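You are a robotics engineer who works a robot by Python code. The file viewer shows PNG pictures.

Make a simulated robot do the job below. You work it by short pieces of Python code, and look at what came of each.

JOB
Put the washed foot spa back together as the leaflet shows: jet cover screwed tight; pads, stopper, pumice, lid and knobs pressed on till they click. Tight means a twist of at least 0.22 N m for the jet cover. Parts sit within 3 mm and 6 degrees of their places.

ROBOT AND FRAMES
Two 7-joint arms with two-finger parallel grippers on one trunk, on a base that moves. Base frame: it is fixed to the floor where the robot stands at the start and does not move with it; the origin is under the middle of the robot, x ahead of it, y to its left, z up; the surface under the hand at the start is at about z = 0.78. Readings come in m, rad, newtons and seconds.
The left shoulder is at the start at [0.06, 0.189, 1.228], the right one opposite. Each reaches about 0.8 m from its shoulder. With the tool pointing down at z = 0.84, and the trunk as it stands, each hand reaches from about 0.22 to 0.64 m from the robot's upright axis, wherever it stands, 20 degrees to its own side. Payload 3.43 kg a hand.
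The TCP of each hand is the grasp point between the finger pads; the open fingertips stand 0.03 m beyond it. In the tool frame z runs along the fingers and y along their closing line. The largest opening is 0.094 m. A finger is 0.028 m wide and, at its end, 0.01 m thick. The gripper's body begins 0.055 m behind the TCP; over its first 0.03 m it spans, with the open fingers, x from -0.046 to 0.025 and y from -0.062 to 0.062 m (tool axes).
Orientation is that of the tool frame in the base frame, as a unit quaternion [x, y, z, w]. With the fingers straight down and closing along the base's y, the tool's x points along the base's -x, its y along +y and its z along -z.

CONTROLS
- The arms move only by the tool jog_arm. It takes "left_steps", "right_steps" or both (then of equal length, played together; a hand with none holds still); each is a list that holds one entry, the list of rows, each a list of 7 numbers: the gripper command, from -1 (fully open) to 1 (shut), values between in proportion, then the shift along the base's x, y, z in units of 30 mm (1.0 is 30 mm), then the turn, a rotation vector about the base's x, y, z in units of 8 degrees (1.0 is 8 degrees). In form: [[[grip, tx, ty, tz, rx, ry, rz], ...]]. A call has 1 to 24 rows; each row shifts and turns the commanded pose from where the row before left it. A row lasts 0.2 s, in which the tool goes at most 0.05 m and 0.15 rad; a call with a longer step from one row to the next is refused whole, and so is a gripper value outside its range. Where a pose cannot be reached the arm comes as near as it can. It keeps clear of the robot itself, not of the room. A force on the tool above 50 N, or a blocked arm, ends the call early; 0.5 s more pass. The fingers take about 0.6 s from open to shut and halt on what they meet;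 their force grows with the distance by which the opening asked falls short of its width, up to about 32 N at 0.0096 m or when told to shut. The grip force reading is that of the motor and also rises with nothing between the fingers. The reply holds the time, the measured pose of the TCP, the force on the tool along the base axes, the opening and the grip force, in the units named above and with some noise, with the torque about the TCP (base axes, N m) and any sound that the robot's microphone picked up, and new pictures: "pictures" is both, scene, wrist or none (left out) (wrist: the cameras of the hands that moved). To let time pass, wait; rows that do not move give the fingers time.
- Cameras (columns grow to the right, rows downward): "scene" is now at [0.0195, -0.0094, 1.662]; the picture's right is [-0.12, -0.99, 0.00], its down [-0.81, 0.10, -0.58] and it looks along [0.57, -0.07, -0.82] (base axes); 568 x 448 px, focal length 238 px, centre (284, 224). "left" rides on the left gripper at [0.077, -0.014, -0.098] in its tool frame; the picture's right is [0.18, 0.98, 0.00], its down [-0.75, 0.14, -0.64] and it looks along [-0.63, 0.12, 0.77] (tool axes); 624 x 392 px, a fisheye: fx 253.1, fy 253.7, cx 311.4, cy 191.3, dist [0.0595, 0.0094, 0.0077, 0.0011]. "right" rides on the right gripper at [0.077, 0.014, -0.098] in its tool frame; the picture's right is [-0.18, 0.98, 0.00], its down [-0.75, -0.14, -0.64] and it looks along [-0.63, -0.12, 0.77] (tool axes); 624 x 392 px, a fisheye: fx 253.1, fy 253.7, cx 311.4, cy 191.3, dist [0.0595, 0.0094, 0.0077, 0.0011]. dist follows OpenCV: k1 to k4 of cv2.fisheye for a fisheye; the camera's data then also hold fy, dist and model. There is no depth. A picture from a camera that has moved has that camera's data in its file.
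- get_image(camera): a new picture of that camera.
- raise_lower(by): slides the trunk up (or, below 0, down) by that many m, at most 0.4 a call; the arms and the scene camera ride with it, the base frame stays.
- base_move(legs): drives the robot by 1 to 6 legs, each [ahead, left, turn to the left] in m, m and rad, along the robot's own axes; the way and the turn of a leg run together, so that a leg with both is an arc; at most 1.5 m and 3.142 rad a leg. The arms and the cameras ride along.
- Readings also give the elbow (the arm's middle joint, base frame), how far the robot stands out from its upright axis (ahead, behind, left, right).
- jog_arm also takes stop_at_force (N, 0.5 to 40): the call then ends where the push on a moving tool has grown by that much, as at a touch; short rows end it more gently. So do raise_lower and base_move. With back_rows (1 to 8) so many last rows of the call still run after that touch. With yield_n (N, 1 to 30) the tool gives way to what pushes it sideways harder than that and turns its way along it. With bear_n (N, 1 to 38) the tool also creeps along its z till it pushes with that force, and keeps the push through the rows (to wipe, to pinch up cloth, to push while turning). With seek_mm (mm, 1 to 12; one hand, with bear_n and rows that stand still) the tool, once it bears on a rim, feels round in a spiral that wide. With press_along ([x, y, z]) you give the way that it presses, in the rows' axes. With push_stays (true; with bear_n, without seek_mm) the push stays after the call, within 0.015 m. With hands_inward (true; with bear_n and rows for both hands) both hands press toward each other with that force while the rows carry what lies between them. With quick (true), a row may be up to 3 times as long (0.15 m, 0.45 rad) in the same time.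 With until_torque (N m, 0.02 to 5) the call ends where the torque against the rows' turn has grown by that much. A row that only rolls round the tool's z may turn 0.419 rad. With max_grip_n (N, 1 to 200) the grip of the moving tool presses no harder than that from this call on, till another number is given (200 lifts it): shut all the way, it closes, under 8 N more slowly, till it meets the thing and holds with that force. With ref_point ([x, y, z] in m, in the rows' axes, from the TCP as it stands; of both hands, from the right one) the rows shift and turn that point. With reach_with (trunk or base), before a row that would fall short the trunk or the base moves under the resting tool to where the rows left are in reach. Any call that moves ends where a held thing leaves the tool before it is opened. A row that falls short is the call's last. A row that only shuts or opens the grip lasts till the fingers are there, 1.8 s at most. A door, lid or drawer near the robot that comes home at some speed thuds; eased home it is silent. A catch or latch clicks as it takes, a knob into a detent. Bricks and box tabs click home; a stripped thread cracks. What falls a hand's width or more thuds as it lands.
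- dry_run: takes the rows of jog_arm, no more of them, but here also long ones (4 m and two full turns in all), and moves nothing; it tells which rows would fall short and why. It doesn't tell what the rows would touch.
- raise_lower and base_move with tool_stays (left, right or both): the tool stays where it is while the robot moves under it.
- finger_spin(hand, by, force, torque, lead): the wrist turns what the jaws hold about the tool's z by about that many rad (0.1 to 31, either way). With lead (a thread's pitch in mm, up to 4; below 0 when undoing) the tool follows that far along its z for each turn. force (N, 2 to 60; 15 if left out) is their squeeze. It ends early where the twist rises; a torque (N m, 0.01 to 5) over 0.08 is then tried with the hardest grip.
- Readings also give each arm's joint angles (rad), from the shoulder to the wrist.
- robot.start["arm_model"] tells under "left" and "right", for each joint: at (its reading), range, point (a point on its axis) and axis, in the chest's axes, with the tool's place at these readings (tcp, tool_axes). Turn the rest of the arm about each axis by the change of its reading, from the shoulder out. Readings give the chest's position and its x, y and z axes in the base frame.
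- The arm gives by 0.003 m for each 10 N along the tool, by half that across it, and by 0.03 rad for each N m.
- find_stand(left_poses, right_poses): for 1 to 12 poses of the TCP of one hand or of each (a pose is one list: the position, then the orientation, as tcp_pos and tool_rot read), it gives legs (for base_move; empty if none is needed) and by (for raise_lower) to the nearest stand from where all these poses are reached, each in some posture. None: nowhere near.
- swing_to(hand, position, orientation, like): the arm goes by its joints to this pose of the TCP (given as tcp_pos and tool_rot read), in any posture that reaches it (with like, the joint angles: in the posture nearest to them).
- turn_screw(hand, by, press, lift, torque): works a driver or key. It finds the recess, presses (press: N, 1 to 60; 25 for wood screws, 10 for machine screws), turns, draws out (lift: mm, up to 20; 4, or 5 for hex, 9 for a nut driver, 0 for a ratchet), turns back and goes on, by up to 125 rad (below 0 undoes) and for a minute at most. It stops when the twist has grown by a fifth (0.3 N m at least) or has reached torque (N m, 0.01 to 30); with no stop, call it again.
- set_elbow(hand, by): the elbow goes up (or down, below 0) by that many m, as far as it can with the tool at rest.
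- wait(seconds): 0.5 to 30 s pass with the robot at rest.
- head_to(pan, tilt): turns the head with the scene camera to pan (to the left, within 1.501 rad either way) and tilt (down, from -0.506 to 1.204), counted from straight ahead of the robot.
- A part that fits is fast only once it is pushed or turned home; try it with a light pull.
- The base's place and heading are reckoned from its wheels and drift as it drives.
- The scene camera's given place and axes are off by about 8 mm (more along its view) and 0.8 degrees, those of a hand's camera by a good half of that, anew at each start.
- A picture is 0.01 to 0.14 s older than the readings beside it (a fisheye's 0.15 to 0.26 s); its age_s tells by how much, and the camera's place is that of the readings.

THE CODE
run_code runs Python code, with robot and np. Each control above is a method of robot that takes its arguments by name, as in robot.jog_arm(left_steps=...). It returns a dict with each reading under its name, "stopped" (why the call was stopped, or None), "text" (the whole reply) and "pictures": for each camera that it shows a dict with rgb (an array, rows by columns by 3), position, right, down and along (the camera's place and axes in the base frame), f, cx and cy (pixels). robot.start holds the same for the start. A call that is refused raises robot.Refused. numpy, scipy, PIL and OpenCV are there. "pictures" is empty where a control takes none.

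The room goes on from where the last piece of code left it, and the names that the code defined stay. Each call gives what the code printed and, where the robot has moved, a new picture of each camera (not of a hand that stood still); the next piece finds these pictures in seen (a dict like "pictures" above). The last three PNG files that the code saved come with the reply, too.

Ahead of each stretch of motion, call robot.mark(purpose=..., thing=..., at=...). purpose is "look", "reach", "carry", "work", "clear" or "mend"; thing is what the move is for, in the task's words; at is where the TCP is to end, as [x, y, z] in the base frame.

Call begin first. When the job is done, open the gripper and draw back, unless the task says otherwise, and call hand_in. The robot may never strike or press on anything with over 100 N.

Request:
begin()

```text
The code runs in /workdir/runs/start0.
time_s: 0.0
left_tcp_pos: [0.3796, 0.1655, 1.152]
left_tool_rot: [0.0, 1.0, -0.001, 0.0]
left_force: [0.2, -0.2, 0.0]
left_wrist_torque: [-0.03, -0.01, 0.01]
left_gripper_width: 0.0939
left_finger_force: 0.0
left_joint angles: [-0.07, 0.098, 0.248, 2.005, 0.0, 0.791, 0.07]
left_elbow: [0.1595, 0.1837, 1.5246]
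right_tcp_pos: [0.313, -0.1554, 1.1033]
right_tool_rot: [0.0, 1.0, 0.0, 0.0]
right_force: [-0.6, -0.1, 1.4]
right_wrist_torque: [-0.02, 0.05, -0.01]
right_gripper_width: 0.0941
right_finger_force: 0.0
right_joint angles: [-0.131, -0.08, 0.48, 2.178, 0.0, 0.564, 0.131]
right_elbow: [0.1399, -0.1798, 1.5197]
trunk travel left (down, up): [-0.8, 0.19]
robot x, y, heading: [0.0005, 0.0012, 0.0]
stands out: [0.425, 0.23, 0.259, 0.262]
chest position: [0.0004, -0.0002, 1.2281]
chest axes: [[1.0, 0.0, -0.0009], [0.0, 1.0, 0.0], [0.0009, 0.0, 1.0]]
head pan, tilt: [-0.12, 0.953]
at 0 s; pictures: scene, right, left
```

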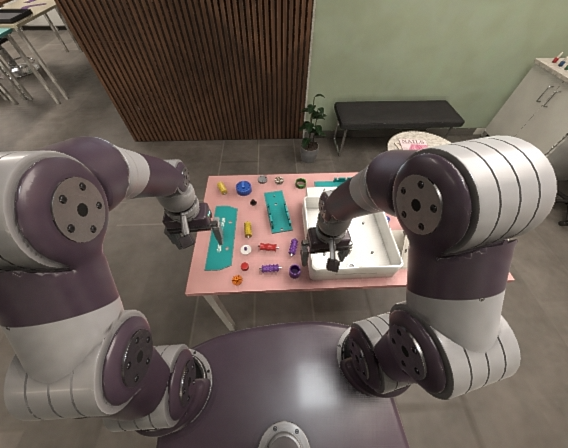

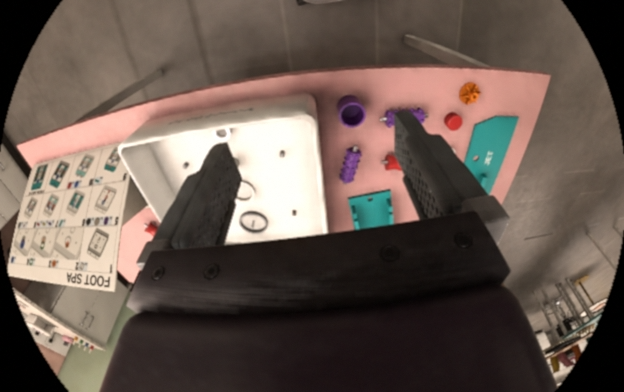

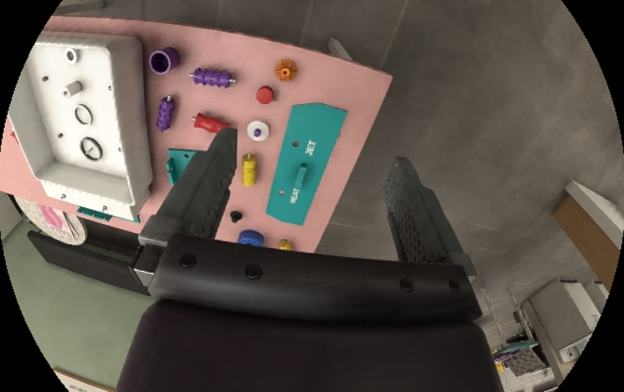

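```python
import cv2, os
from PIL import Image
print(robot.start.keys())
for k,v in robot.start['pictures'].items():
    print(k,{a:(b if a!='rgb' else b.shape) for a,b in v.items()})
print(robot.start['arm_model'])
def crop(pic,box,s,name,rot=0):
    im=Image.fromarray(pic['rgb']).crop(box)
    im=im.resize((int(im.width*s),int(im.height*s)),Image.LANCZOS)
    if rot: im=im.rotate(rot,expand=True)
    im.save(name)
P=robot.start['pictures']
crop(P['scene'],(180,150,530,310),4,'a.png')
crop(P['right'],(0,120,170,310),6,'b.png',180)
crop(P['left'],(0,0,400,270),3.5,'c.png',180)
```

```text
dict_keys(['stopped', 'text', 'time_s', 'left_tcp_pos', 'left_tool_rot', 'left_force', 'left_wrist_torque', 'left_gripper_width', 'left_finger_force', 'left_joint angles', 'left_elbow', 'right_tcp_pos', 'right_tool_rot', 'right_force', 'right_wrist_torque', 'right_gripper_width', 'right_finger_force', 'right_joint angles', 'right_elbow', 'trunk travel left (down, up)', 'robot x, y, heading', 'stands out', 'chest position', 'chest axes', 'head pan, tilt', 'pictures', 'arm_model'])
scene {'position': array([ 0.0195, -0.0094,  1.662 ]), 'right': array([-1.205e-01, -9.927e-01,  1.000e-04]), 'down': array([-0.8099,  0.0982, -0.5783]), 'along': array([ 0.574 , -0.0698, -0.8158]), 'f': 238.2, 'cx': 284.0, 'cy': 224.0, 'age_s': 0.032, 'rgb': (448, 568, 3)}
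right {'position': array([ 0.2378, -0.1394,  1.2025]), 'right': array([1.843e-01, 9.829e-01, 4.000e-04]), 'down': array([ 0.754 , -0.1417,  0.6413]), 'along': array([ 0.6304, -0.1179, -0.7672]), 'f': 253.1, 'cx': 311.4, 'cy': 191.3, 'fy': 253.7, 'dist': array([0.0595, 0.0094, 0.0077, 0.0011]), 'model': 'fisheye', 'age_s': 0.179, 'rgb': (392, 624, 3)}
left {'position': array([0.3021, 0.1526, 1.2507]), 'right': array([-1.839e-01,  9.829e-01, -6.000e-04]), 'down': array([0.7541, 0.1415, 0.6414]), 'along': array([ 0.6305,  0.1176, -0.7672]), 'f': 253.1, 'cx': 311.4, 'cy': 191.3, 'fy': 253.7, 'dist': array([0.0595, 0.0094, 0.0077, 0.0011]), 'model': 'fisheye', 'age_s': 0.181, 'rgb': (392, 624, 3)}
{'left': {'at': [-0.07016, 0.09721, 0.24784, 2.00503, 0.00087, 0.79098, 0.06929], 'range': [[-2.25147, 2.25147], [-0.31416, 2.70526], [-0.45379, 1.65806], [0.03491, 2.56563], [-2.86234, 2.86234], [-2.00713, 0.95993], [-3.00197, 3.00197]], 'point': [[0.059, 0.1888, -0.0995], [0.0589, 0.1888, 0.0005], [0.0741, 0.1877, 0.1585], [0.1601, 0.1817, 0.2962], [0.2459, 0.1757, 0.2602], [0.3766, 0.1665, 0.1311], [0.3767, 0.1665, 0.0611]], 'axis': [[-0.0009, 0.0, 1.0], [0.07, 0.9975, 0.0001], [0.07, 0.9975, 0.0001], [0.07, 0.9975, 0.0001], [-0.7104, 0.0498, 0.702], [0.0695, 0.9976, -0.0005], [-0.0015, 0.0006, 1.0]], 'slides': [False, False, False, False, False, False, False], 'tcp': [0.3769, 0.1664, -0.0739], 'tool_axes': [[-1.0, 0.0002, -0.0015], [0.0002, 1.0, -0.0006], [0.0015, -0.0006, -1.0]]}, 'right': {'at': [-0.13073, -0.08098, 0.48031, 2.17817, -0.00035, 0.56392, 0.13107], 'range': [[-2.25147, 2.25147], [-0.31416, 2.70526], [-0.45379, 1.65806], [0.03491, 2.56563], [-2.86234, 2.86234], [-2.00713, 0.95993], [-3.00197, 3.00197]], 'point': [[0.059, -0.1889, -0.0995], [0.0589, -0.1889, 0.0005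], [0.046, -0.1905, 0.1587], [0.1388, -0.1783, 0.2916], [0.2138, -0.1685, 0.237], [0.3114, -0.1556, 0.0817], [0.3115, -0.1556, 0.0117]], 'axis': [[0.0009, 0.0, -1.0], [-0.1304, 0.9915, -0.0001], [-0.1304, 0.9915, -0.0001], [-0.1304, 0.9915, -0.0001], [0.5309, 0.0697, -0.8445], [-0.1307, 0.9914, -0.0003], [0.0011, -0.0001, -1.0]], 'slides': [False, False, False, False, False, False, False], 'tcp': [0.3117, -0.1557, -0.1233], 'tool_axes': [[-1.0, 0.0, -0.0011], [0.0, 1.0, -0.0001], [0.0011, -0.0001, -1.0]]}}
at 0 s; pictures: a.png, b.png, c.png
```

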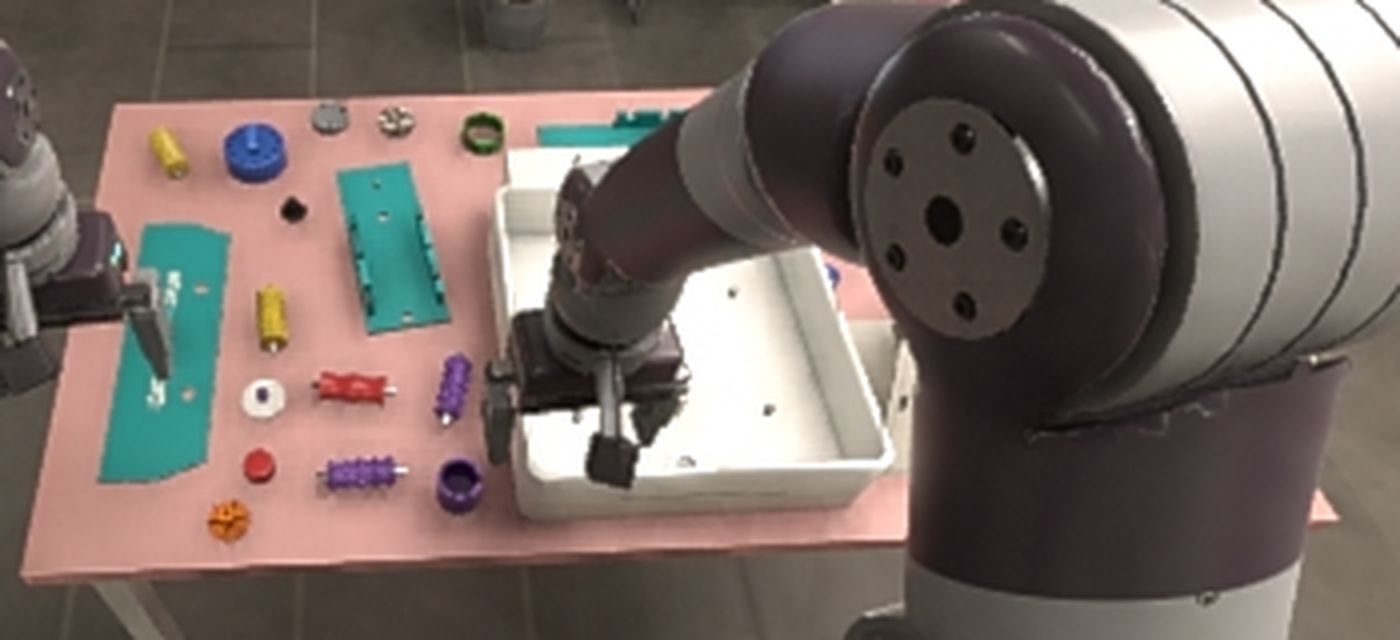

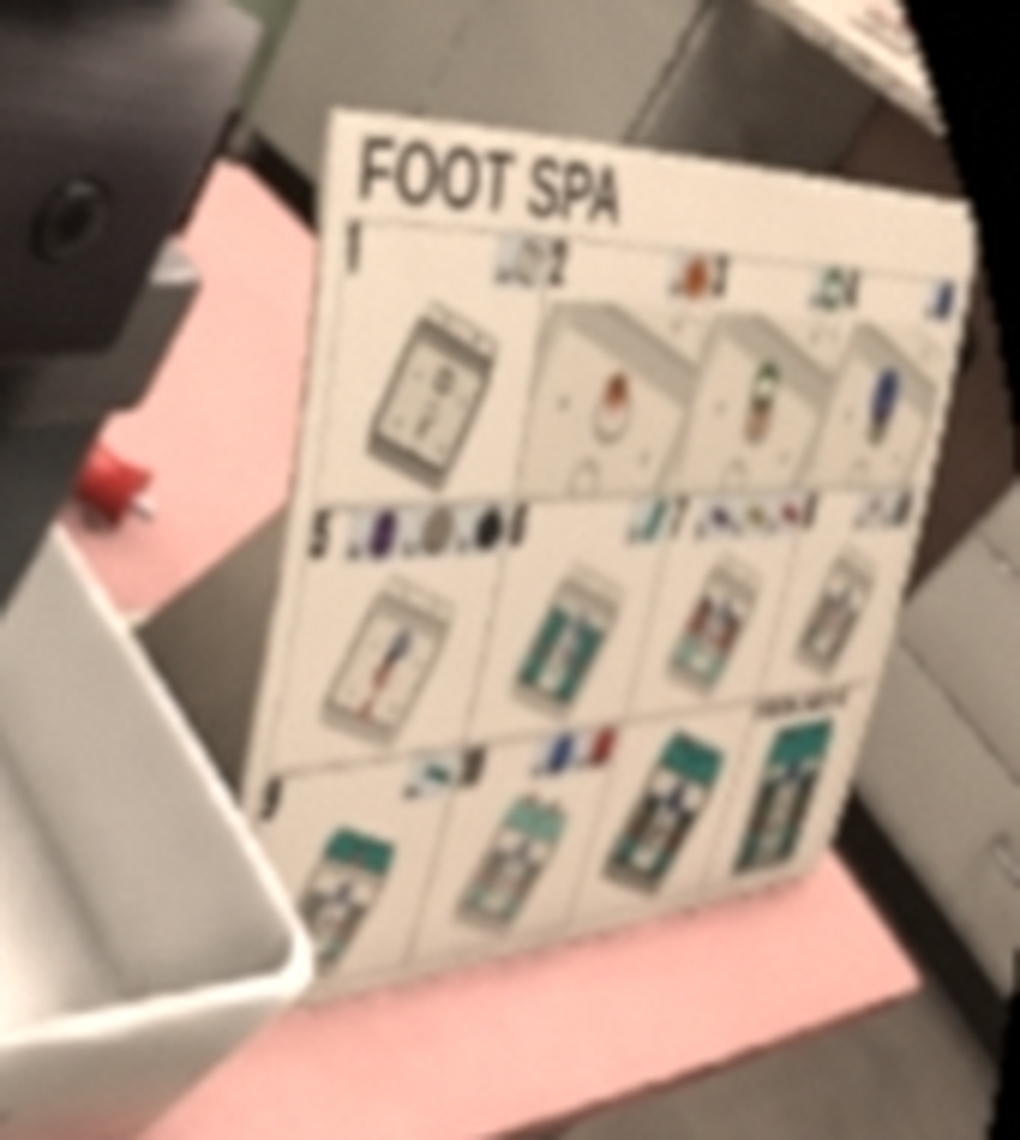

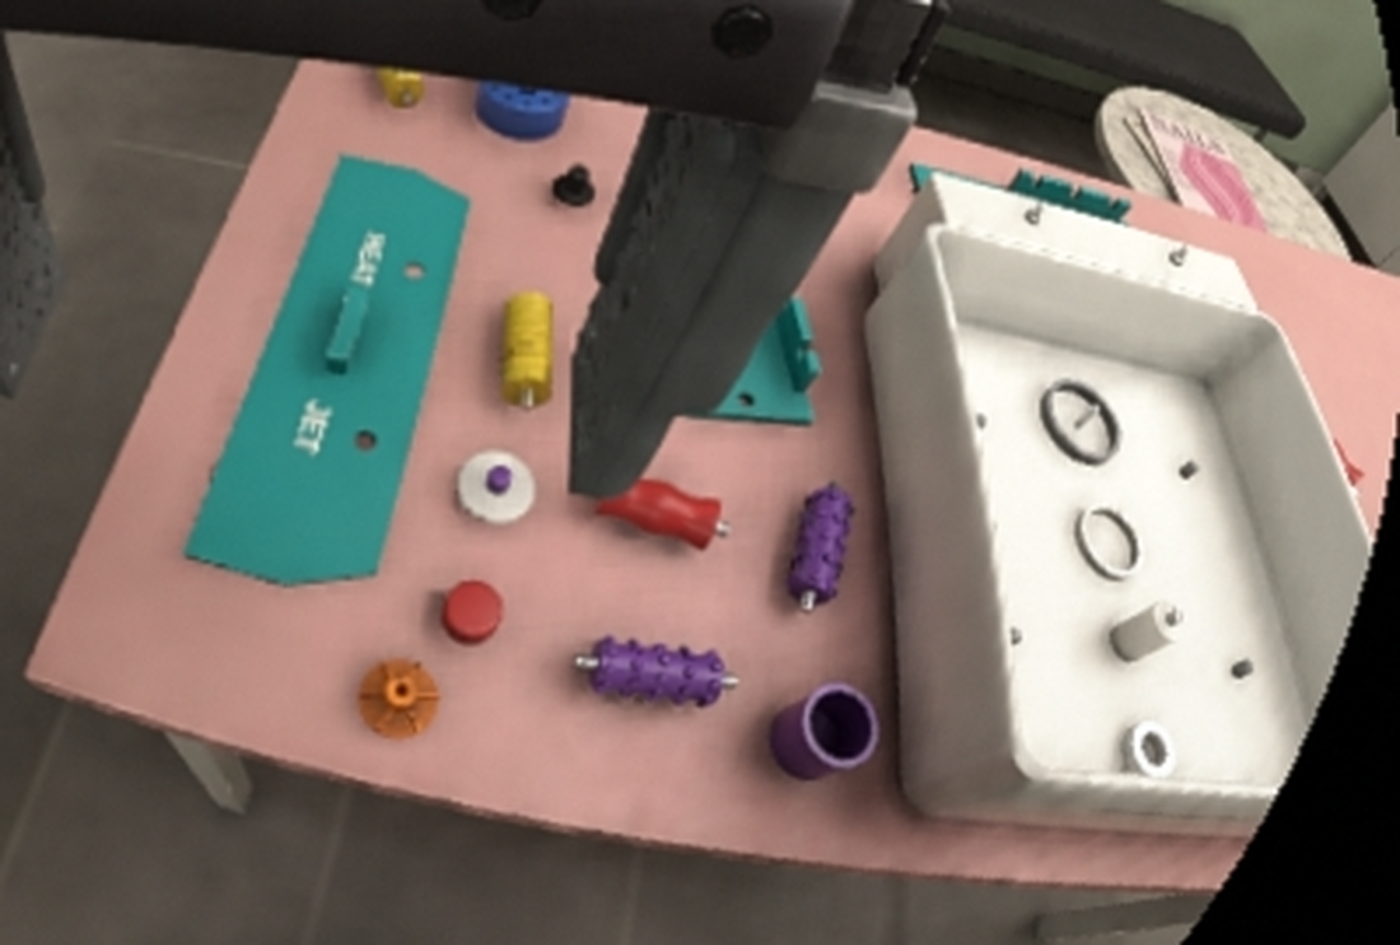

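```python
from scipy.spatial.transform import Rotation as Rot
import time, pickle
def camR(p): 
    R=np.array([p['right'],p['down'],p['along']],float).T
    u,s,vt=np.linalg.svd(R); return u@vt
def proj(p,X):
    X=np.asarray(X,float); Xc=(X-p['position'])@camR(p)
    if p.get('model')=='fisheye':
        r=np.hypot(Xc[...,0],Xc[...,1])+1e-12; th=np.arctan2(r,Xc[...,2]); k=p['dist']
        d=th*(1+k[0]*th**2+k[1]*th**4+k[2]*th**6+k[3]*th**8)
        return np.stack([p['cx']+p['f']*d*Xc[...,0]/r,p['cy']+p['fy']*d*Xc[...,1]/r],-1)
    z=np.maximum(Xc[...,2],1e-6)
    return np.stack([p['cx']+p['f']*Xc[...,0]/z,p['cy']+p['f']*Xc[...,1]/z],-1)
def ray(p,uv):
    uv=np.asarray(uv,float)
    if p.get('model')=='fisheye':
        a=(uv[...,0]-p['cx'])/p['f']; b=(uv[...,1]-p['cy'])/p['fy']; d=np.hypot(a,b)+1e-12; k=p['dist']; th=d.copy()
        for _ in range(12):
            th=th-(th*(1+k[0]*th**2+k[1]*th**4+k[2]*th**6+k[3]*th**8)-d)/(1+3*k[0]*th**2+5*k[1]*th**4+7*k[2]*th**6+9*k[3]*th**8)
        v=np.stack([np.sin(th)*a/d,np.sin(th)*b/d,np.cos(th)],-1)
    else:
        v=np.stack([(uv[...,0]-p['cx'])/p['f'],(uv[...,1]-p['cy'])/p['f'],np.ones(uv.shape[:-1])],-1); v/=np.linalg.norm(v,axis=-1,keepdims=True)
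    return v@camR(p).T
def hit(p,uv,z):
    v=ray(p,uv); t=(z-p['position'][2])/v[...,2]
    return p['position']+v*np.asarray(t)[...,None]
def tri(obs):
    A=np.zeros((3,3));b=np.zeros(3)
    for p,uv in obs:
        v=ray(p,uv);M=np.eye(3)-np.outer(v,v);A+=M;b+=M@p['position']
    X=np.linalg.solve(A,b)
    return X,[np.round(proj(p,X)-uv,1) for p,uv in obs]
def warp(p,X):
    uv=proj(p,X).astype(np.float32)
    return cv2.remap(np.asarray(p['rgb']),uv[...,0],uv[...,1],cv2.INTER_CUBIC)
def top(p,x0,x1,y0,y1,z,ppm=2000,name=None,grid=0.05,gain=1,gamma=1):
    xs=x1-np.arange(int((x1-x0)*ppm))/ppm; ys=y1-np.arange(int((y1-y0)*ppm))/ppm
    X=np.stack(np.broadcast_arrays(xs[:,None],ys[None,:],z),-1)
    im=(np.clip(warp(p,X)/255.*gain,0,1)**gamma*255).astype(np.uint8).copy()
    if grid:
        ov=im.copy()
        for x in np.arange(np.ceil(x0/grid-1e-6)*grid,x1+1e-9,grid):
            r=int(round((x1-x)*ppm)); cv2.line(ov,(0,r),(im.shape[1],r),(0,255,255),1); cv2.putText(im,'%.3f'%x,(2,r-2),0,0.45,(255,255,0),1);cv2.putText(ov,'%.3f'%x,(2,r-2),0,0.45,(255,255,0),1)
        for y in np.arange(np.ceil(y0/grid-1e-6)*grid,y1+1e-9,grid):
            c=int(round((y1-y)*ppm)); cv2.line(ov,(c,0),(c,im.shape[0]),(0,255,255),1); cv2.putText(im,'%.3f'%y,(c+2,12),0,0.45,(255,255,0),1);cv2.putText(ov,'%.3f'%y,(c+2,12),0,0.45,(255,255,0),1)
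        im=cv2.addWeighted(im,0.7,ov,0.3,0)
    if name: Image.fromarray(im).save(name)
    return im
def shot(cam,n=6):
    ps=[]
    for i in range(n):
        r=robot.get_image(camera=cam); ps.append(r['pictures'][cam])
    p=dict(ps[-1]); p['rgb']=np.mean([q['rgb'].astype(np.float32) for q in ps],0).astype(np.float32)
    for k in ['position','right','down','along']: p[k]=np.mean([q[k] for q in ps],0)
    p['last']=r
    return p
def crop(pic,box,s,name=None,rot=0,gain=1,gamma=1):
    x0,y0,x1,y1=box
    a=np.asarray(pic['rgb'],np.float32)[y0:y1,x0:x1]
    a=cv2.resize(a,None,fx=s,fy=s,interpolation=cv2.INTER_CUBIC)
    a=(np.clip(a/255*gain,0,1)**gamma*255).astype(np.uint8)
    if rot: a=np.rot90(a,rot//90).copy()
    if name: Image.fromarray(a).save(name)
    return a
S0=shot('scene');L0=shot('left');R0=shot('right')
print(S0['last']['text'])
top(S0,0.2,0.95,-0.8,0.45,0.78,1200,'a.png',0.1)
top(L0,0.2,0.95,-0.8,0.45,0.78,1200,'b.png',0.1)
top(R0,0.2,0.95,-0.8,0.45,0.78,1200,'c.png',0.1)
```

```text
taken
at 0 s; pictures: a.png, b.png, c.png
```

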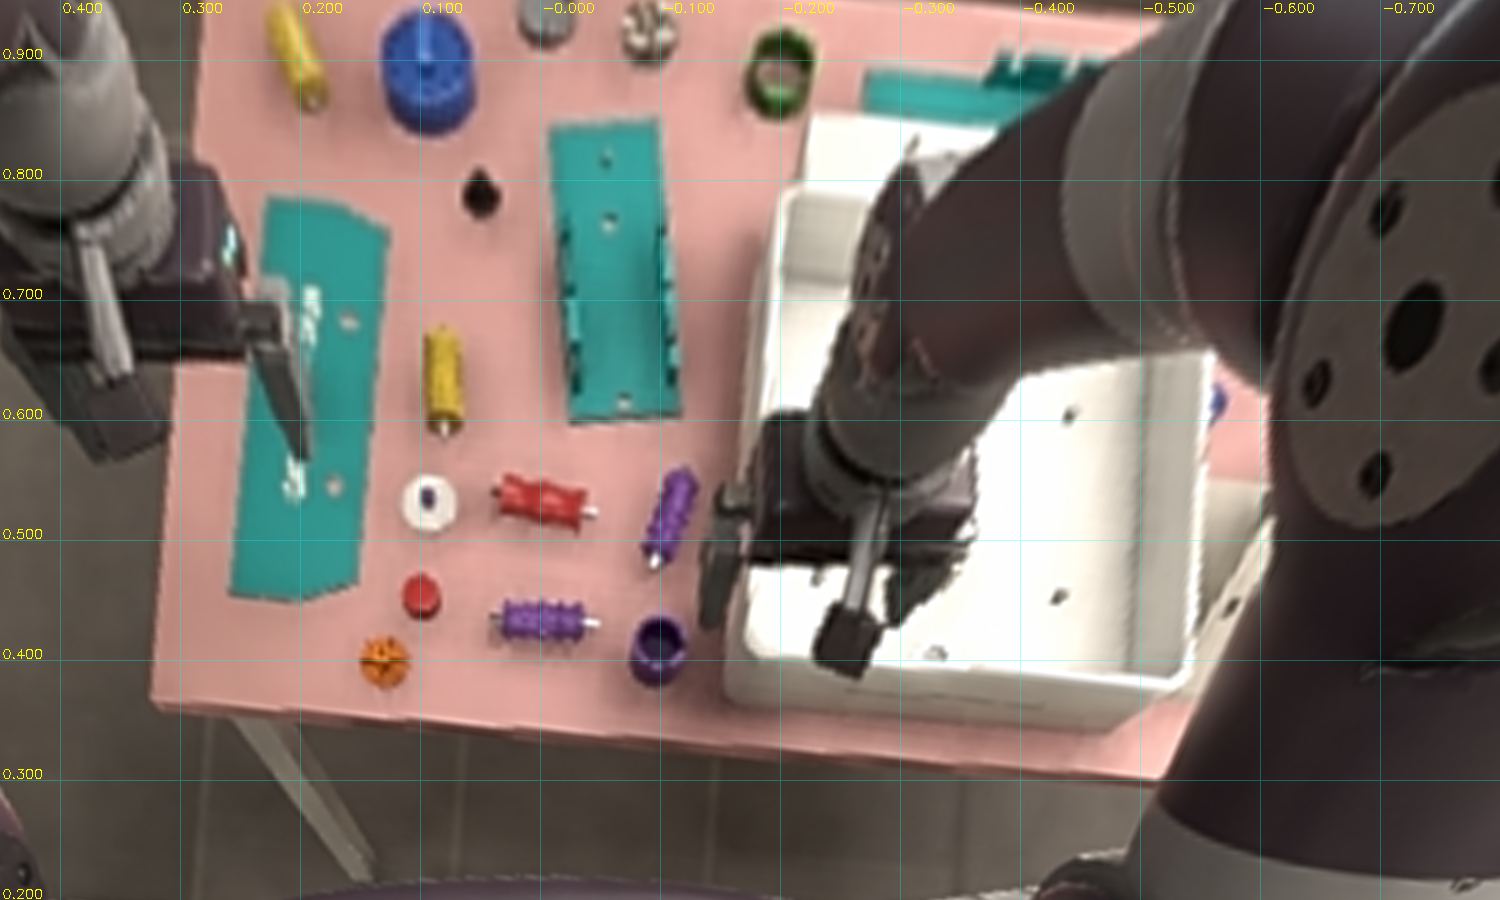

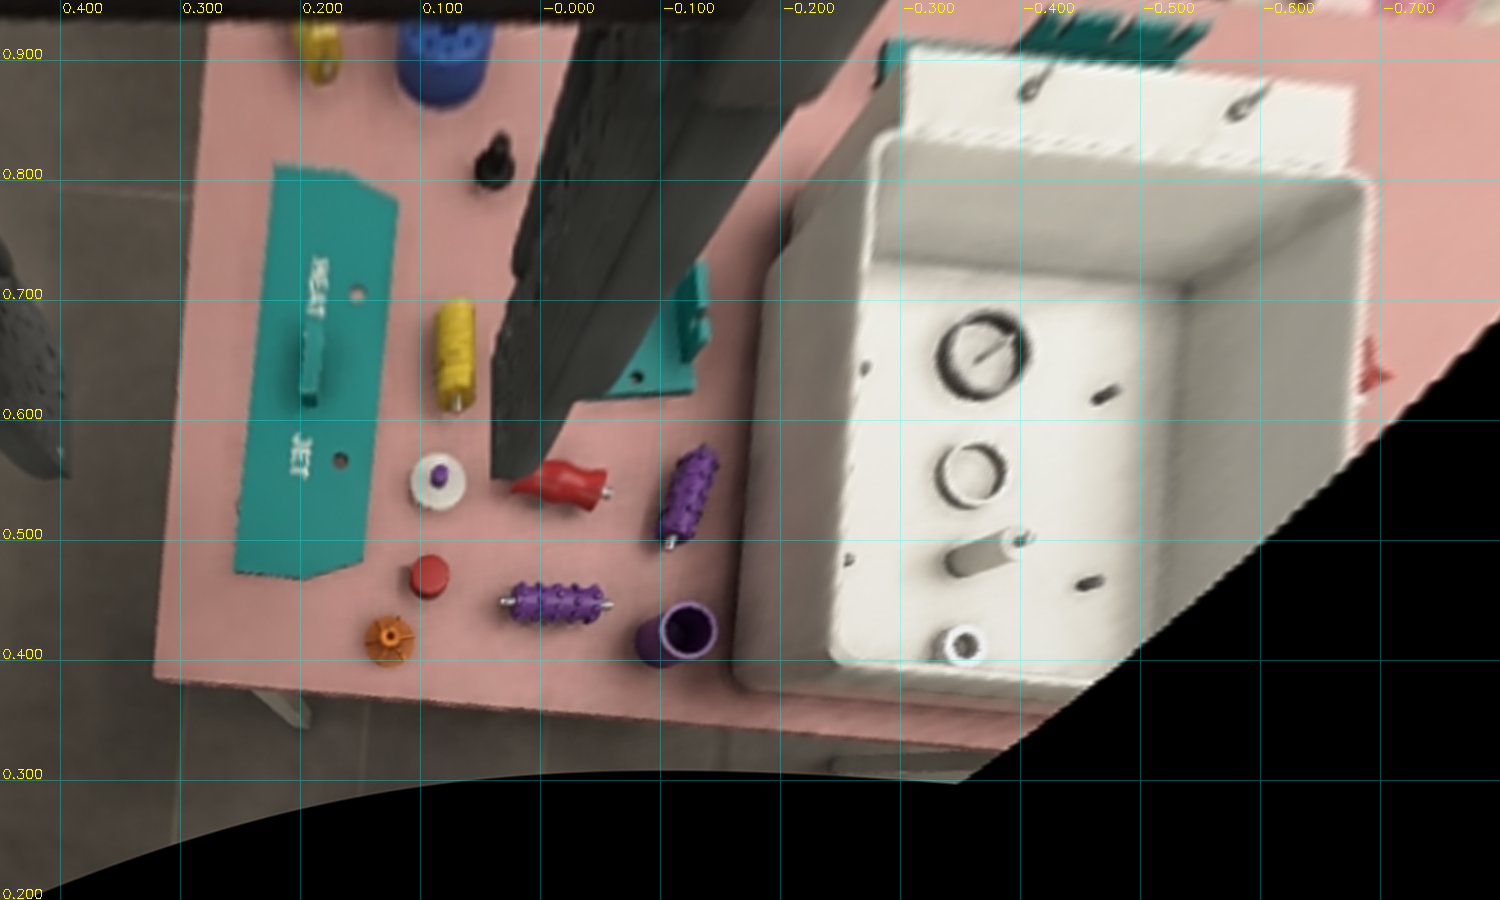

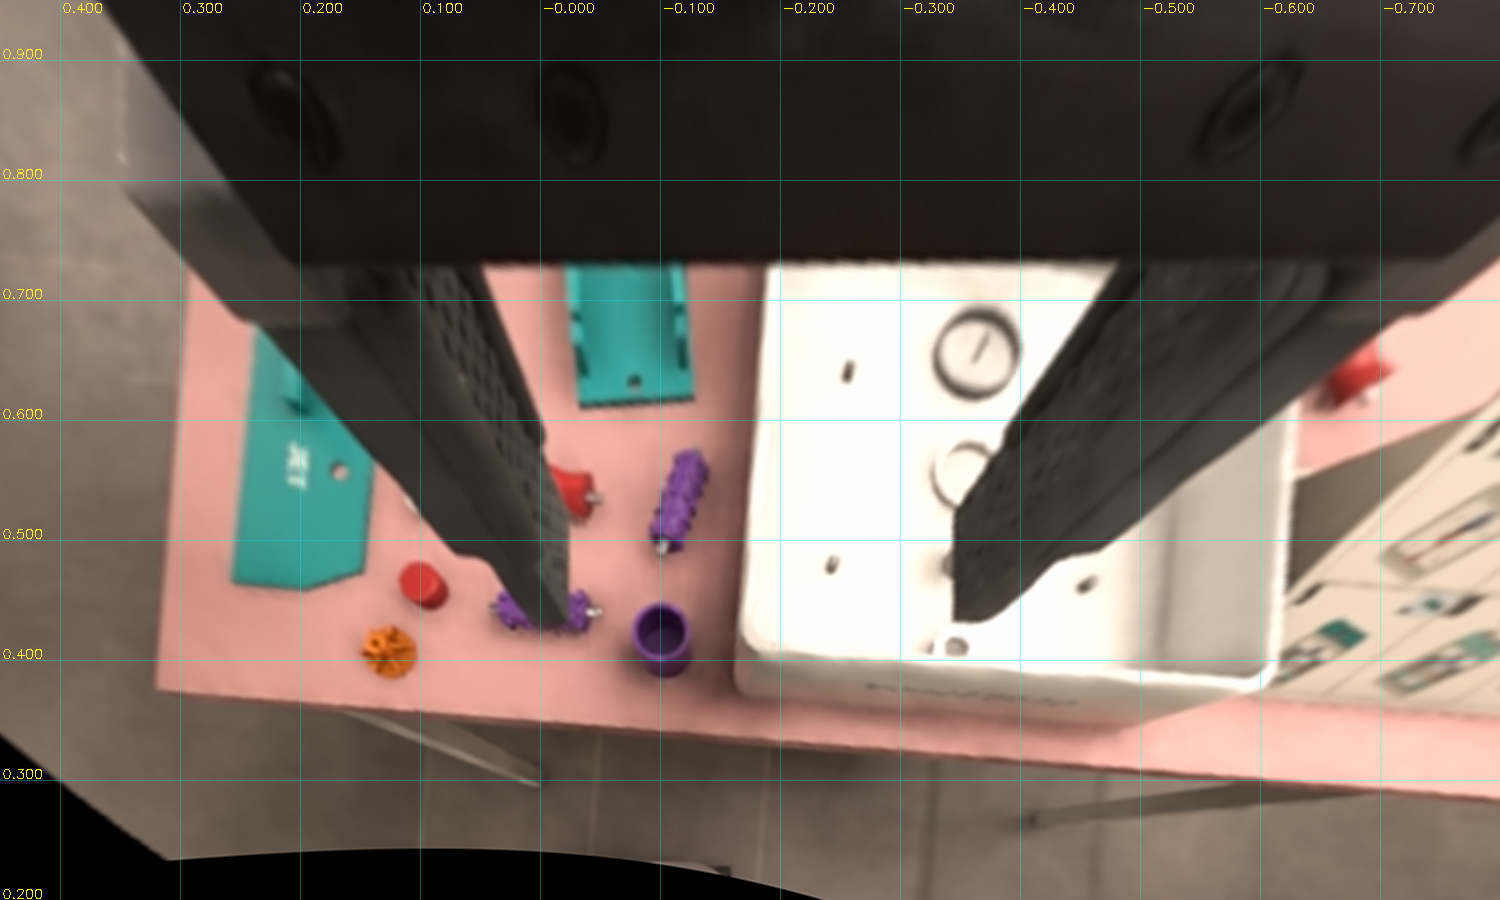

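```python
f=lambda u,v:np.array([170-u/6-0.5,310-v/6-0.5])
BR=hit(R0,f(815,885),0.78);B1=hit(R0,f(320,1000),0.78);print(BR,B1)
e=(BR-B1);e/=np.linalg.norm(e);print(e)
nh=np.array([-e[1],e[0],0])
# top right corner lies in the plane through BR normal to e
v=ray(R0,f(972,205));t=((BR-R0['position'])@e)/(v@e);TR=R0['position']+t*v;print(TR)
up=TR-BR;H=np.linalg.norm(up);up/=H;print(H,up)
n=np.cross(e,up)
v=ray(R0,f(330,108));t=((BR-R0['position'])@n)/(v@n);TL=R0['position']+t*v;print(TL,n)
W=np.linalg.norm(TR-TL);print(W)
def plane(p,O,ex,ey,w,h,ppm,name=None,gain=1,gamma=1):
    a=np.arange(int(w*ppm))/ppm;b=np.arange(int(h*ppm))/ppm
    X=O+a[None,:,None]*ex+b[:,None,None]*ey
    im=(np.clip(warp(p,X)/255*gain,0,1)**gamma*255).astype(np.uint8)
    if name: Image.fromarray(im).save(name)
    return im
plane(R0,TL-0.02*e+0.02*up,e,-up,W+0.04,H+0.04,3000,'a.png')
```

```text
[ 0.33591036 -0.95072962  0.78      ] [ 0.36936437 -0.60091174  0.78      ]
[-0.0951983  -0.99545833  0.        ]
[ 0.49578029 -0.9660184   1.04561457]
0.3103920777246929 [ 0.51505801 -0.04925635  0.8557389 ]
[ 0.53310926 -0.55138894  1.0417898 ] [-0.85185241  0.08146489  0.5174079 ]
0.4163239947170303
at 0 s; pictures: a.png
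```

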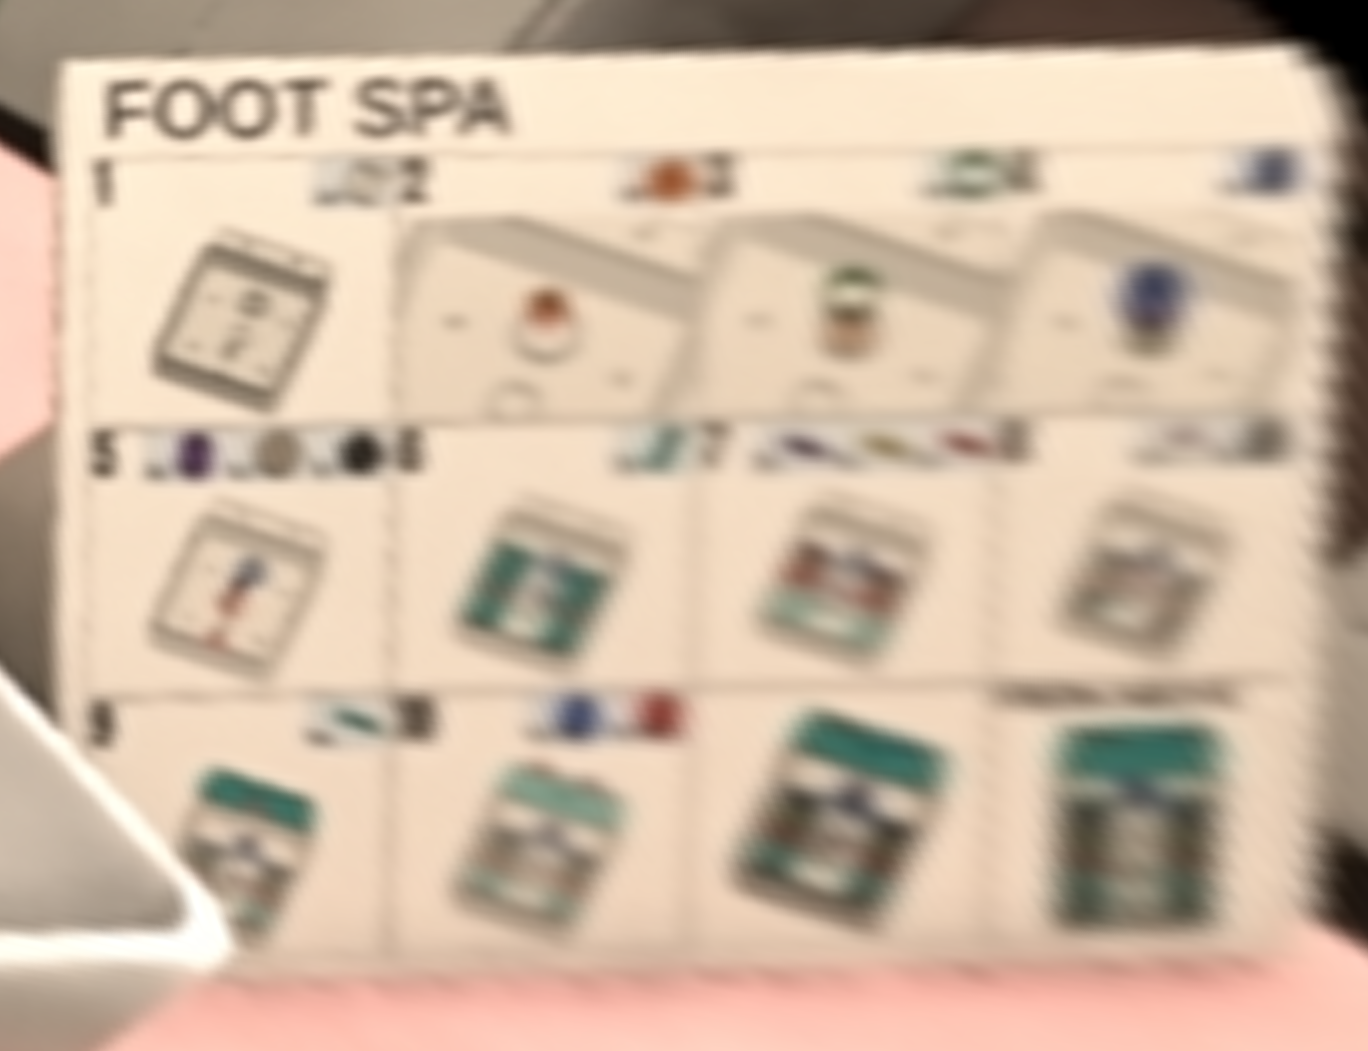

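```python
print([m for m in dir(robot) if not m.startswith('_')])
Rd=Rot.from_quat([0,1,0,0])
def ori(yaw=0,tilt=0,roll=0):
    # yaw about base z (deg); tilt: fingers lean ahead (along the yawed x) by deg
    return Rot.from_euler('z',yaw,degrees=True)*Rot.from_euler('y',-tilt,degrees=True)*Rot.from_euler('x',roll,degrees=True)*Rd
for x in [0.6,0.65,0.7,0.8,0.9]:
    r=robot.find_stand(left_poses=[[x,0.19,0.81,*ori().as_quat()]]); print(x,r['text'])
for t in [20,30,45]:
    r=robot.find_stand(left_poses=[[0.9,0.19,0.81,*ori(0,t).as_quat()]]); print(t,r['text'])
crop(R0,(200,0,460,100),5,'a.png',gain=1.6)
crop(S0,(0,0,568,448),2.5,'b.png')
```

```text
['Refused', 'start']
0.6 legs: [[0.15, 0.0, 0.0]]
by: 0.0
0.65 legs: [[0.15, 0.0, 0.0]]
by: -0.1
0.7 legs: [[0.225, 0.0, 0.0]]
by: 0.0
0.8 legs: [[0.3, 0.0, 0.0]]
by: -0.1
0.9 legs: [[0.375, 0.0, 0.0]]
by: -0.1
20 legs: [[0.375, 0.0, 0.0]]
by: 0.0
30 legs: [[0.3, 0.0, 0.0]]
by: -0.1
45 legs: [[0.3, 0.0, 0.0]]
by: -0.1
at 0 s; pictures: scene, a.png, b.png
```

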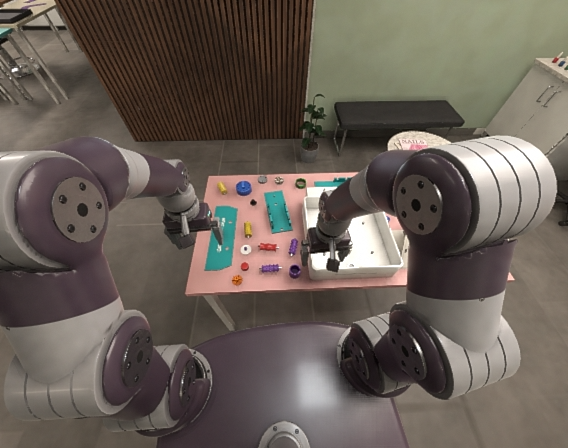

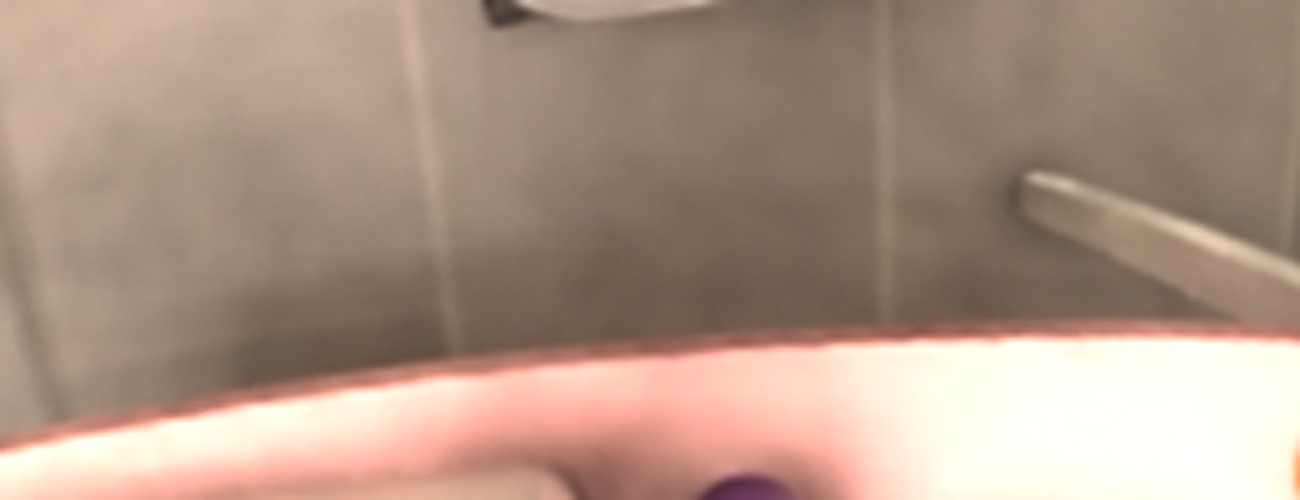

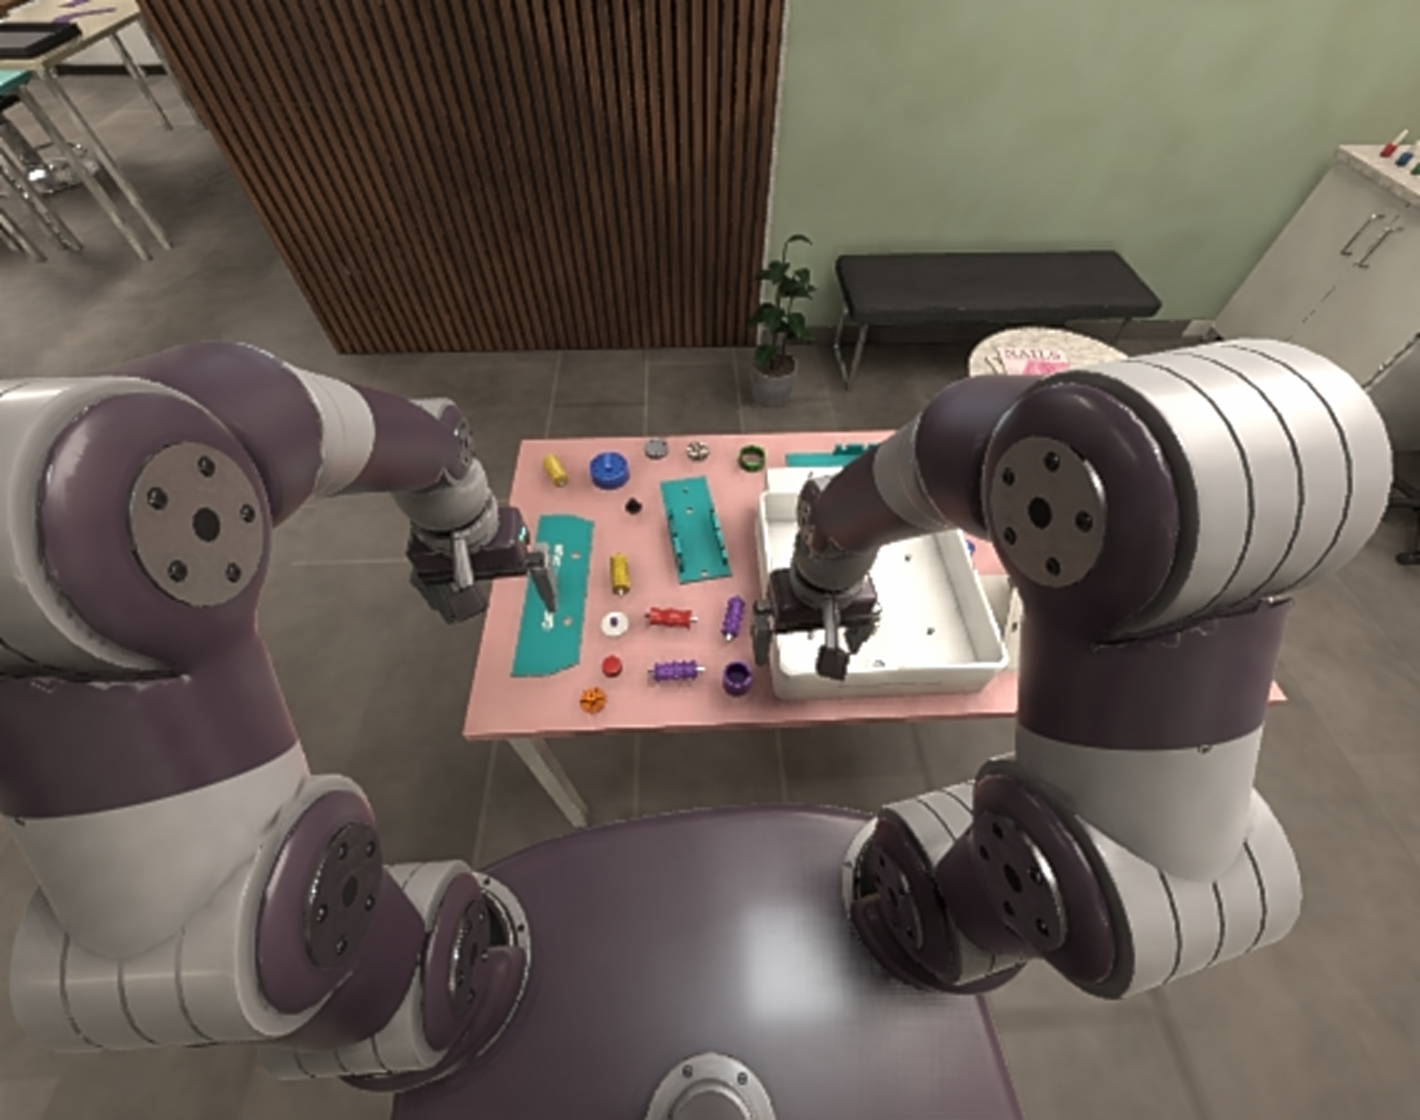

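```python
from scipy.optimize import least_squares
AM=robot.start['arm_model']
def fk(hand,q,pts=False):
    m=AM[hand];R=np.eye(3);t=np.zeros(3);out=[]
    for i in range(7):
        a=np.array(m['axis'][i]);a=a/np.linalg.norm(a);p=np.array(m['point'][i])
        out.append(R@p+t)
        Ri=Rot.from_rotvec(a*(q[i]-m['at'][i])).as_matrix()
        t=R@(p-Ri@p)+t;R=R@Ri
    P_=R@np.array(m['tcp'])+t;Rt=R@np.array(m['tool_axes']).T
    return (P_,Rt,np.array(out)) if pts else (P_,Rt)
def ik(hand,pos,R,chest=(0,0,1.228),yaw=0,q0=None,marg=0.03):
    m=AM[hand];lo,hi=np.array(m['range']).T;lo=lo+marg;hi=hi-marg
    C=Rot.from_euler('z',yaw,degrees=True).as_matrix()
    p=C.T@(np.array(pos)-np.array(chest));Rm=C.T@R.as_matrix()
    def f(q):
        a,b=fk(hand,q);return np.r_[a-p,0.2*Rot.from_matrix(b@Rm.T).as_rotvec()]
    q0=np.clip(m['at'] if q0 is None else q0,lo+1e-3,hi-1e-3)
    s=least_squares(f,q0,bounds=(lo,hi),max_nfev=60)
    return s.x,np.linalg.norm(s.fun)
for hz in [1.228,1.13,1.05,0.98]:
  for tilt in [0,15,30]:
    best=None
    for x in np.arange(0.45,0.9,0.02):
        q,e_=ik('left',[x,0.189,0.81],ori(0,tilt),(0,0,hz))
        if e_<1e-3: best=(round(x,2),np.round(q,2))
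        elif best: break
    print(hz,tilt,best)
print(hit(R0,[325,2],0.25),hit(R0,[300,3],0.1),hit(R0,[408,38],0))
print(hit(S0,[300,322],1.13),hit(S0,[233,328],0))
```

```text
1.228 0 (np.float64(0.49), array([ 0.  ,  0.96,  0.95,  0.71,  0.  ,  0.51, -0.  ]))
1.228 15 (np.float64(0.45), array([-0.  ,  0.96,  0.67,  1.45,  0.  , -0.2 , -0.  ]))
1.228 30 (np.float64(0.47), array([ 0.  ,  0.95,  0.81,  1.41, -0.  , -0.54, -0.  ]))
1.13 0 (np.float64(0.61), array([ 0.  ,  1.44, -0.12,  0.94,  0.  ,  0.89, -0.  ]))
1.13 15 (np.float64(0.63), array([ 0.  ,  1.12,  0.38,  0.86,  0.  ,  0.52, -0.  ]))
1.13 30 (np.float64(0.73), array([ 0.  ,  1.55,  0.16,  0.33,  0.  ,  0.58, -0.  ]))
1.05 0 (np.float64(0.51), array([ 0.  ,  0.56,  0.75,  1.12,  0.  ,  0.72, -0.  ]))
1.05 15 (np.float64(0.69), array([ 0.  ,  1.32,  0.08,  0.58,  0.  ,  0.9 , -0.  ]))
1.05 30 (np.float64(0.51), array([ 0.  ,  0.54,  0.51,  1.8 , -0.  , -0.23,  0.  ]))
0.98 0 (np.float64(0.45), array([ 0.  ,  0.63, -0.03,  1.95,  0.  ,  0.59, -0.  ]))
0.98 15 (np.float64(0.65), array([ 0.  ,  0.83,  0.49,  0.71,  0.  ,  0.86, -0.  ]))
0.98 30 (np.float64(0.59), array([ 0.  ,  0.82, -0.12,  1.83,  0.  ,  0.1 , -0.  ]))
[ 0.22248267 -0.09000635  0.25      ] [ 0.2062722  -0.17781128  0.1       ] [0.41855683 0.27276939 0.        ]
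[ 0.13700793 -0.05789452  1.13      ] [0.40257162 0.27940582 0.        ]
at 0 s; pictures: none, as the robot has not moved
```

```python
def fkJ(hand,q):
    m=AM[hand];R=np.eye(3);t=np.zeros(3);ps=[];ax=[]
    for i in range(7):
        a=np.array(m['axis'][i]);a=a/np.linalg.norm(a);p=np.array(m['point'][i])
        ps.append(R@p+t);ax.append(R@a)
        Ri=cv2.Rodrigues(a*(q[i]-m['at'][i]))[0]
        t=R@(p-Ri@p)+t;R=R@Ri
    P_=R@np.array(m['tcp'])+t;Rt=R@np.array(m['tool_axes']).T
    ax=np.array(ax);ps=np.array(ps)
    return P_,Rt,np.vstack([np.cross(ax,P_-ps).T,0.2*ax.T])
def ik(hand,pos,R,chest=(0,0,1.228),yaw=0,q0=None,marg=0.03,it=250):
    m=AM[hand];lo,hi=np.array(m['range']).T;lo=lo+marg;hi=hi-marg
    C=Rot.from_euler('z',yaw,degrees=True).as_matrix()
    p=C.T@(np.array(pos)-np.array(chest));Rm=C.T@R.as_matrix()
    q=np.clip(m['at'] if q0 is None else q0,lo,hi).astype(float)
    for k in range(it):
        a,b,J=fkJ(hand,q);er=np.r_[p-a,0.2*Rot.from_matrix(Rm@b.T).as_rotvec()]
        if np.linalg.norm(er)<2e-4: break
        fr=np.ones(7)
        for _ in range(3):
            Jf=J*fr;dq=Jf.T@np.linalg.solve(Jf@Jf.T+1e-4*np.eye(6),er)
            bad=((q<=lo+1e-9)&(dq<0))|((q>=hi-1e-9)&(dq>0))
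            if not bad.any(): break
            fr[bad]=0
        dq*=min(1,0.2/(np.abs(dq).max()+1e-9));q=np.clip(q+dq,lo,hi)
    return q,np.linalg.norm(er)
for hz in [1.228,1.15,1.08]:
  for tilt in [0,15,30,45]:
    best=None;q=None
    for x in np.arange(0.45,0.9,0.01):
        q,e_=ik('left',[x,0.189,0.81],ori(0,tilt),(0,0,hz),q0=q)
        if e_<1e-3: best=(round(x,2),np.round(q,2))
        elif best: break
    print(hz,tilt,best)
# camera mounts as given
def mount(p,pos,quat):
    R=Rot.from_quat(quat).as_matrix();return R.T@(p['position']-np.array(pos)),R.T@camR(p)
st=robot.start
MNT={h:mount(st['pictures'][h],st[h+'_tcp_pos'],st[h+'_tool_rot']) for h in ['left','right']}
print(MNT)
def vcam(h,pos,R):
    t,M=MNT[h];Rm=R.as_matrix();p=dict(st['pictures'][h]);C=Rm@M
    p['position']=np.array(pos)+Rm@t;p['right'],p['down'],p['along']=C.T;return p
mk=np.zeros((392,624),np.uint8)
cv2.fillPoly(mk,[np.array([(85,391),(135,300),(135,255),(185,175),(213,143),(230,143),(242,180),(226,245),(420,221),(393,160),(393,111),(412,111),(470,170),(506,210),(510,285),(555,391)])],1)
yy,xx=np.mgrid[:392,:624];mk[np.hypot(xx-311,yy-191)>300]=1
MASKR=mk
def simview(pos,R):
    p=vcam('right',pos,R);im=np.zeros((392,624,3),np.uint8);im[mk>0]=70
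    for i in range(5):
        uv=proj(p,TL+e*(0.008+0.1*i)-up*np.linspace(0.03,0.3,30)[:,None]);cv2.polylines(im,[uv.astype(np.int32)],False,(255,255,0))
    for j in range(4):
        uv=proj(p,TL+e*np.linspace(0.008,0.408,30)[:,None]-up*(0.03+0.09*j));cv2.polylines(im,[uv.astype(np.int32)],False,(255,255,0))
    for j in range(3):
        for i in range(4):
            uv=proj(p,TL+e*(0.058+0.1*i)-up*(0.075+0.09*j));cv2.putText(im,str(4*j+i+1),tuple(uv.astype(int)),0,0.5,(0,255,0))
    return im
def viewpose(a,b,d,tilt,yaw):
    cpos=TL+e*a-up*b+n*d;R=ori(yaw,tilt);return cpos-R.apply(MNT['right'][0]),R
ims=[]
for args in [(0.16,0.05,0.22,35,-15),(0.16,0.12,0.2,55,-15),(0.26,0.16,0.18,55,-15),(0.26,0.2,0.16,70,-15),(0.21,0.1,0.2,70,-15),(0.21,0.13,0.17,80,-15)]:
    pos,R=viewpose(*args);q,er=ik('right',pos,R)
    tip=pos+R.apply([0,0,0.03]);print(args,pos.round(3),q.round(2),round(er,4),'tip clearance',round((tip-TL)@n,3));ims.append(simview(pos,R))
Image.fromarray(np.vstack([np.hstack(ims[i:i+2]) for i in (0,2,4)])).save('a.png')
```

```text
1.228 0 (np.float64(0.6), array([ 0.  ,  1.66,  0.01,  0.61,  0.  ,  0.86, -0.  ]))
1.228 15 (np.float64(0.66), array([ 0.  ,  1.8 , -0.07,  0.45,  0.  ,  0.7 , -0.  ]))
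1.228 30 (np.float64(0.7), array([ 0.  ,  1.81, -0.02,  0.43,  0.  ,  0.4 , -0.  ]))
1.228 45 (np.float64(0.73), array([ 0.  ,  1.96, -0.08,  0.33,  0.  ,  0.15, -0.  ]))
1.15 0 (np.float64(0.61), array([ 0.  ,  1.42,  0.05,  0.78,  0.  ,  0.89, -0.  ]))
1.15 15 (np.float64(0.68), array([ 0.  ,  1.58, -0.03,  0.56,  0.  ,  0.77, -0.  ]))
1.15 30 (np.float64(0.73), array([ 0.  ,  1.71, -0.07,  0.42,  0.  ,  0.56, -0.  ]))
1.15 45 (np.float64(0.76), array([ 0.  ,  1.71,  0.  ,  0.42,  0.  ,  0.22, -0.  ]))
1.08 0 (np.float64(0.61), array([ 0.  ,  1.29, -0.08,  1.  ,  0.  ,  0.93, -0.  ]))
1.08 15 (np.float64(0.69), array([ 0.  ,  1.44, -0.04,  0.63,  0.  ,  0.85, -0.  ]))
1.08 30 (np.float64(0.74), array([ 0.  ,  1.5 , -0.02,  0.54,  0.  ,  0.6 , -0.  ]))
1.08 45 (np.float64(0.78), array([ 0.  ,  1.6 , -0.02,  0.44,  0.  ,  0.34, -0.  ]))
{'left': (array([ 0.0775    , -0.01309737, -0.098674  ]), array([[ 0.18394598, -0.75406443, -0.63051623],
       [ 0.98293536,  0.14020189,  0.11908615],
       [-0.00139907, -0.64166212,  0.76698616]])), 'right': (array([ 0.0752,  0.016 , -0.0992]), array([[-1.84319048e-01, -7.54050786e-01, -6.30423589e-01],
       [ 9.82866377e-01, -1.41679934e-01, -1.17900299e-01],
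       [-4.15558940e-04, -6.41353420e-01,  7.67245474e-01]]))}
(0.16, 0.05, 0.22, 35, -15) [ 0.415 -0.736  1.075] [ 1.13  1.14  0.14  0.66  0.61  0.88 -1.19] 0.0 tip clearance 0.075
(0.16, 0.12, 0.2, 55, -15) [ 0.402 -0.736  1.047] [ 1.23  0.95  0.74  0.4   1.19  0.81 -1.74] 0.0001 tip clearance 0.07
(0.26, 0.16, 0.18, 55, -15) [ 0.389 -0.835  1.003] [ 1.29  1.79 -0.25  0.29  0.97  0.91 -1.45] 0.0368 tip clearance 0.05
(0.26, 0.2, 0.16, 70, -15) [ 0.38  -0.834  0.99 ] [ 1.34  1.94 -0.28  0.23  1.34  0.93 -1.73] 0.0312 tip clearance 0.052
(0.21, 0.1, 0.2, 70, -15) [ 0.402 -0.785  1.096] [ 1.29  1.42 -0.22  0.9   1.52  0.93 -1.99] 0.0013 tip clearance 0.092
(0.21, 0.13, 0.17, 80, -15) [ 0.404 -0.784  1.075] [ 1.28  1.28  0.62  0.06  1.62  0.93 -1.93] 0.0137 tip clearance 0.081
at 0 s; pictures: a.png
```

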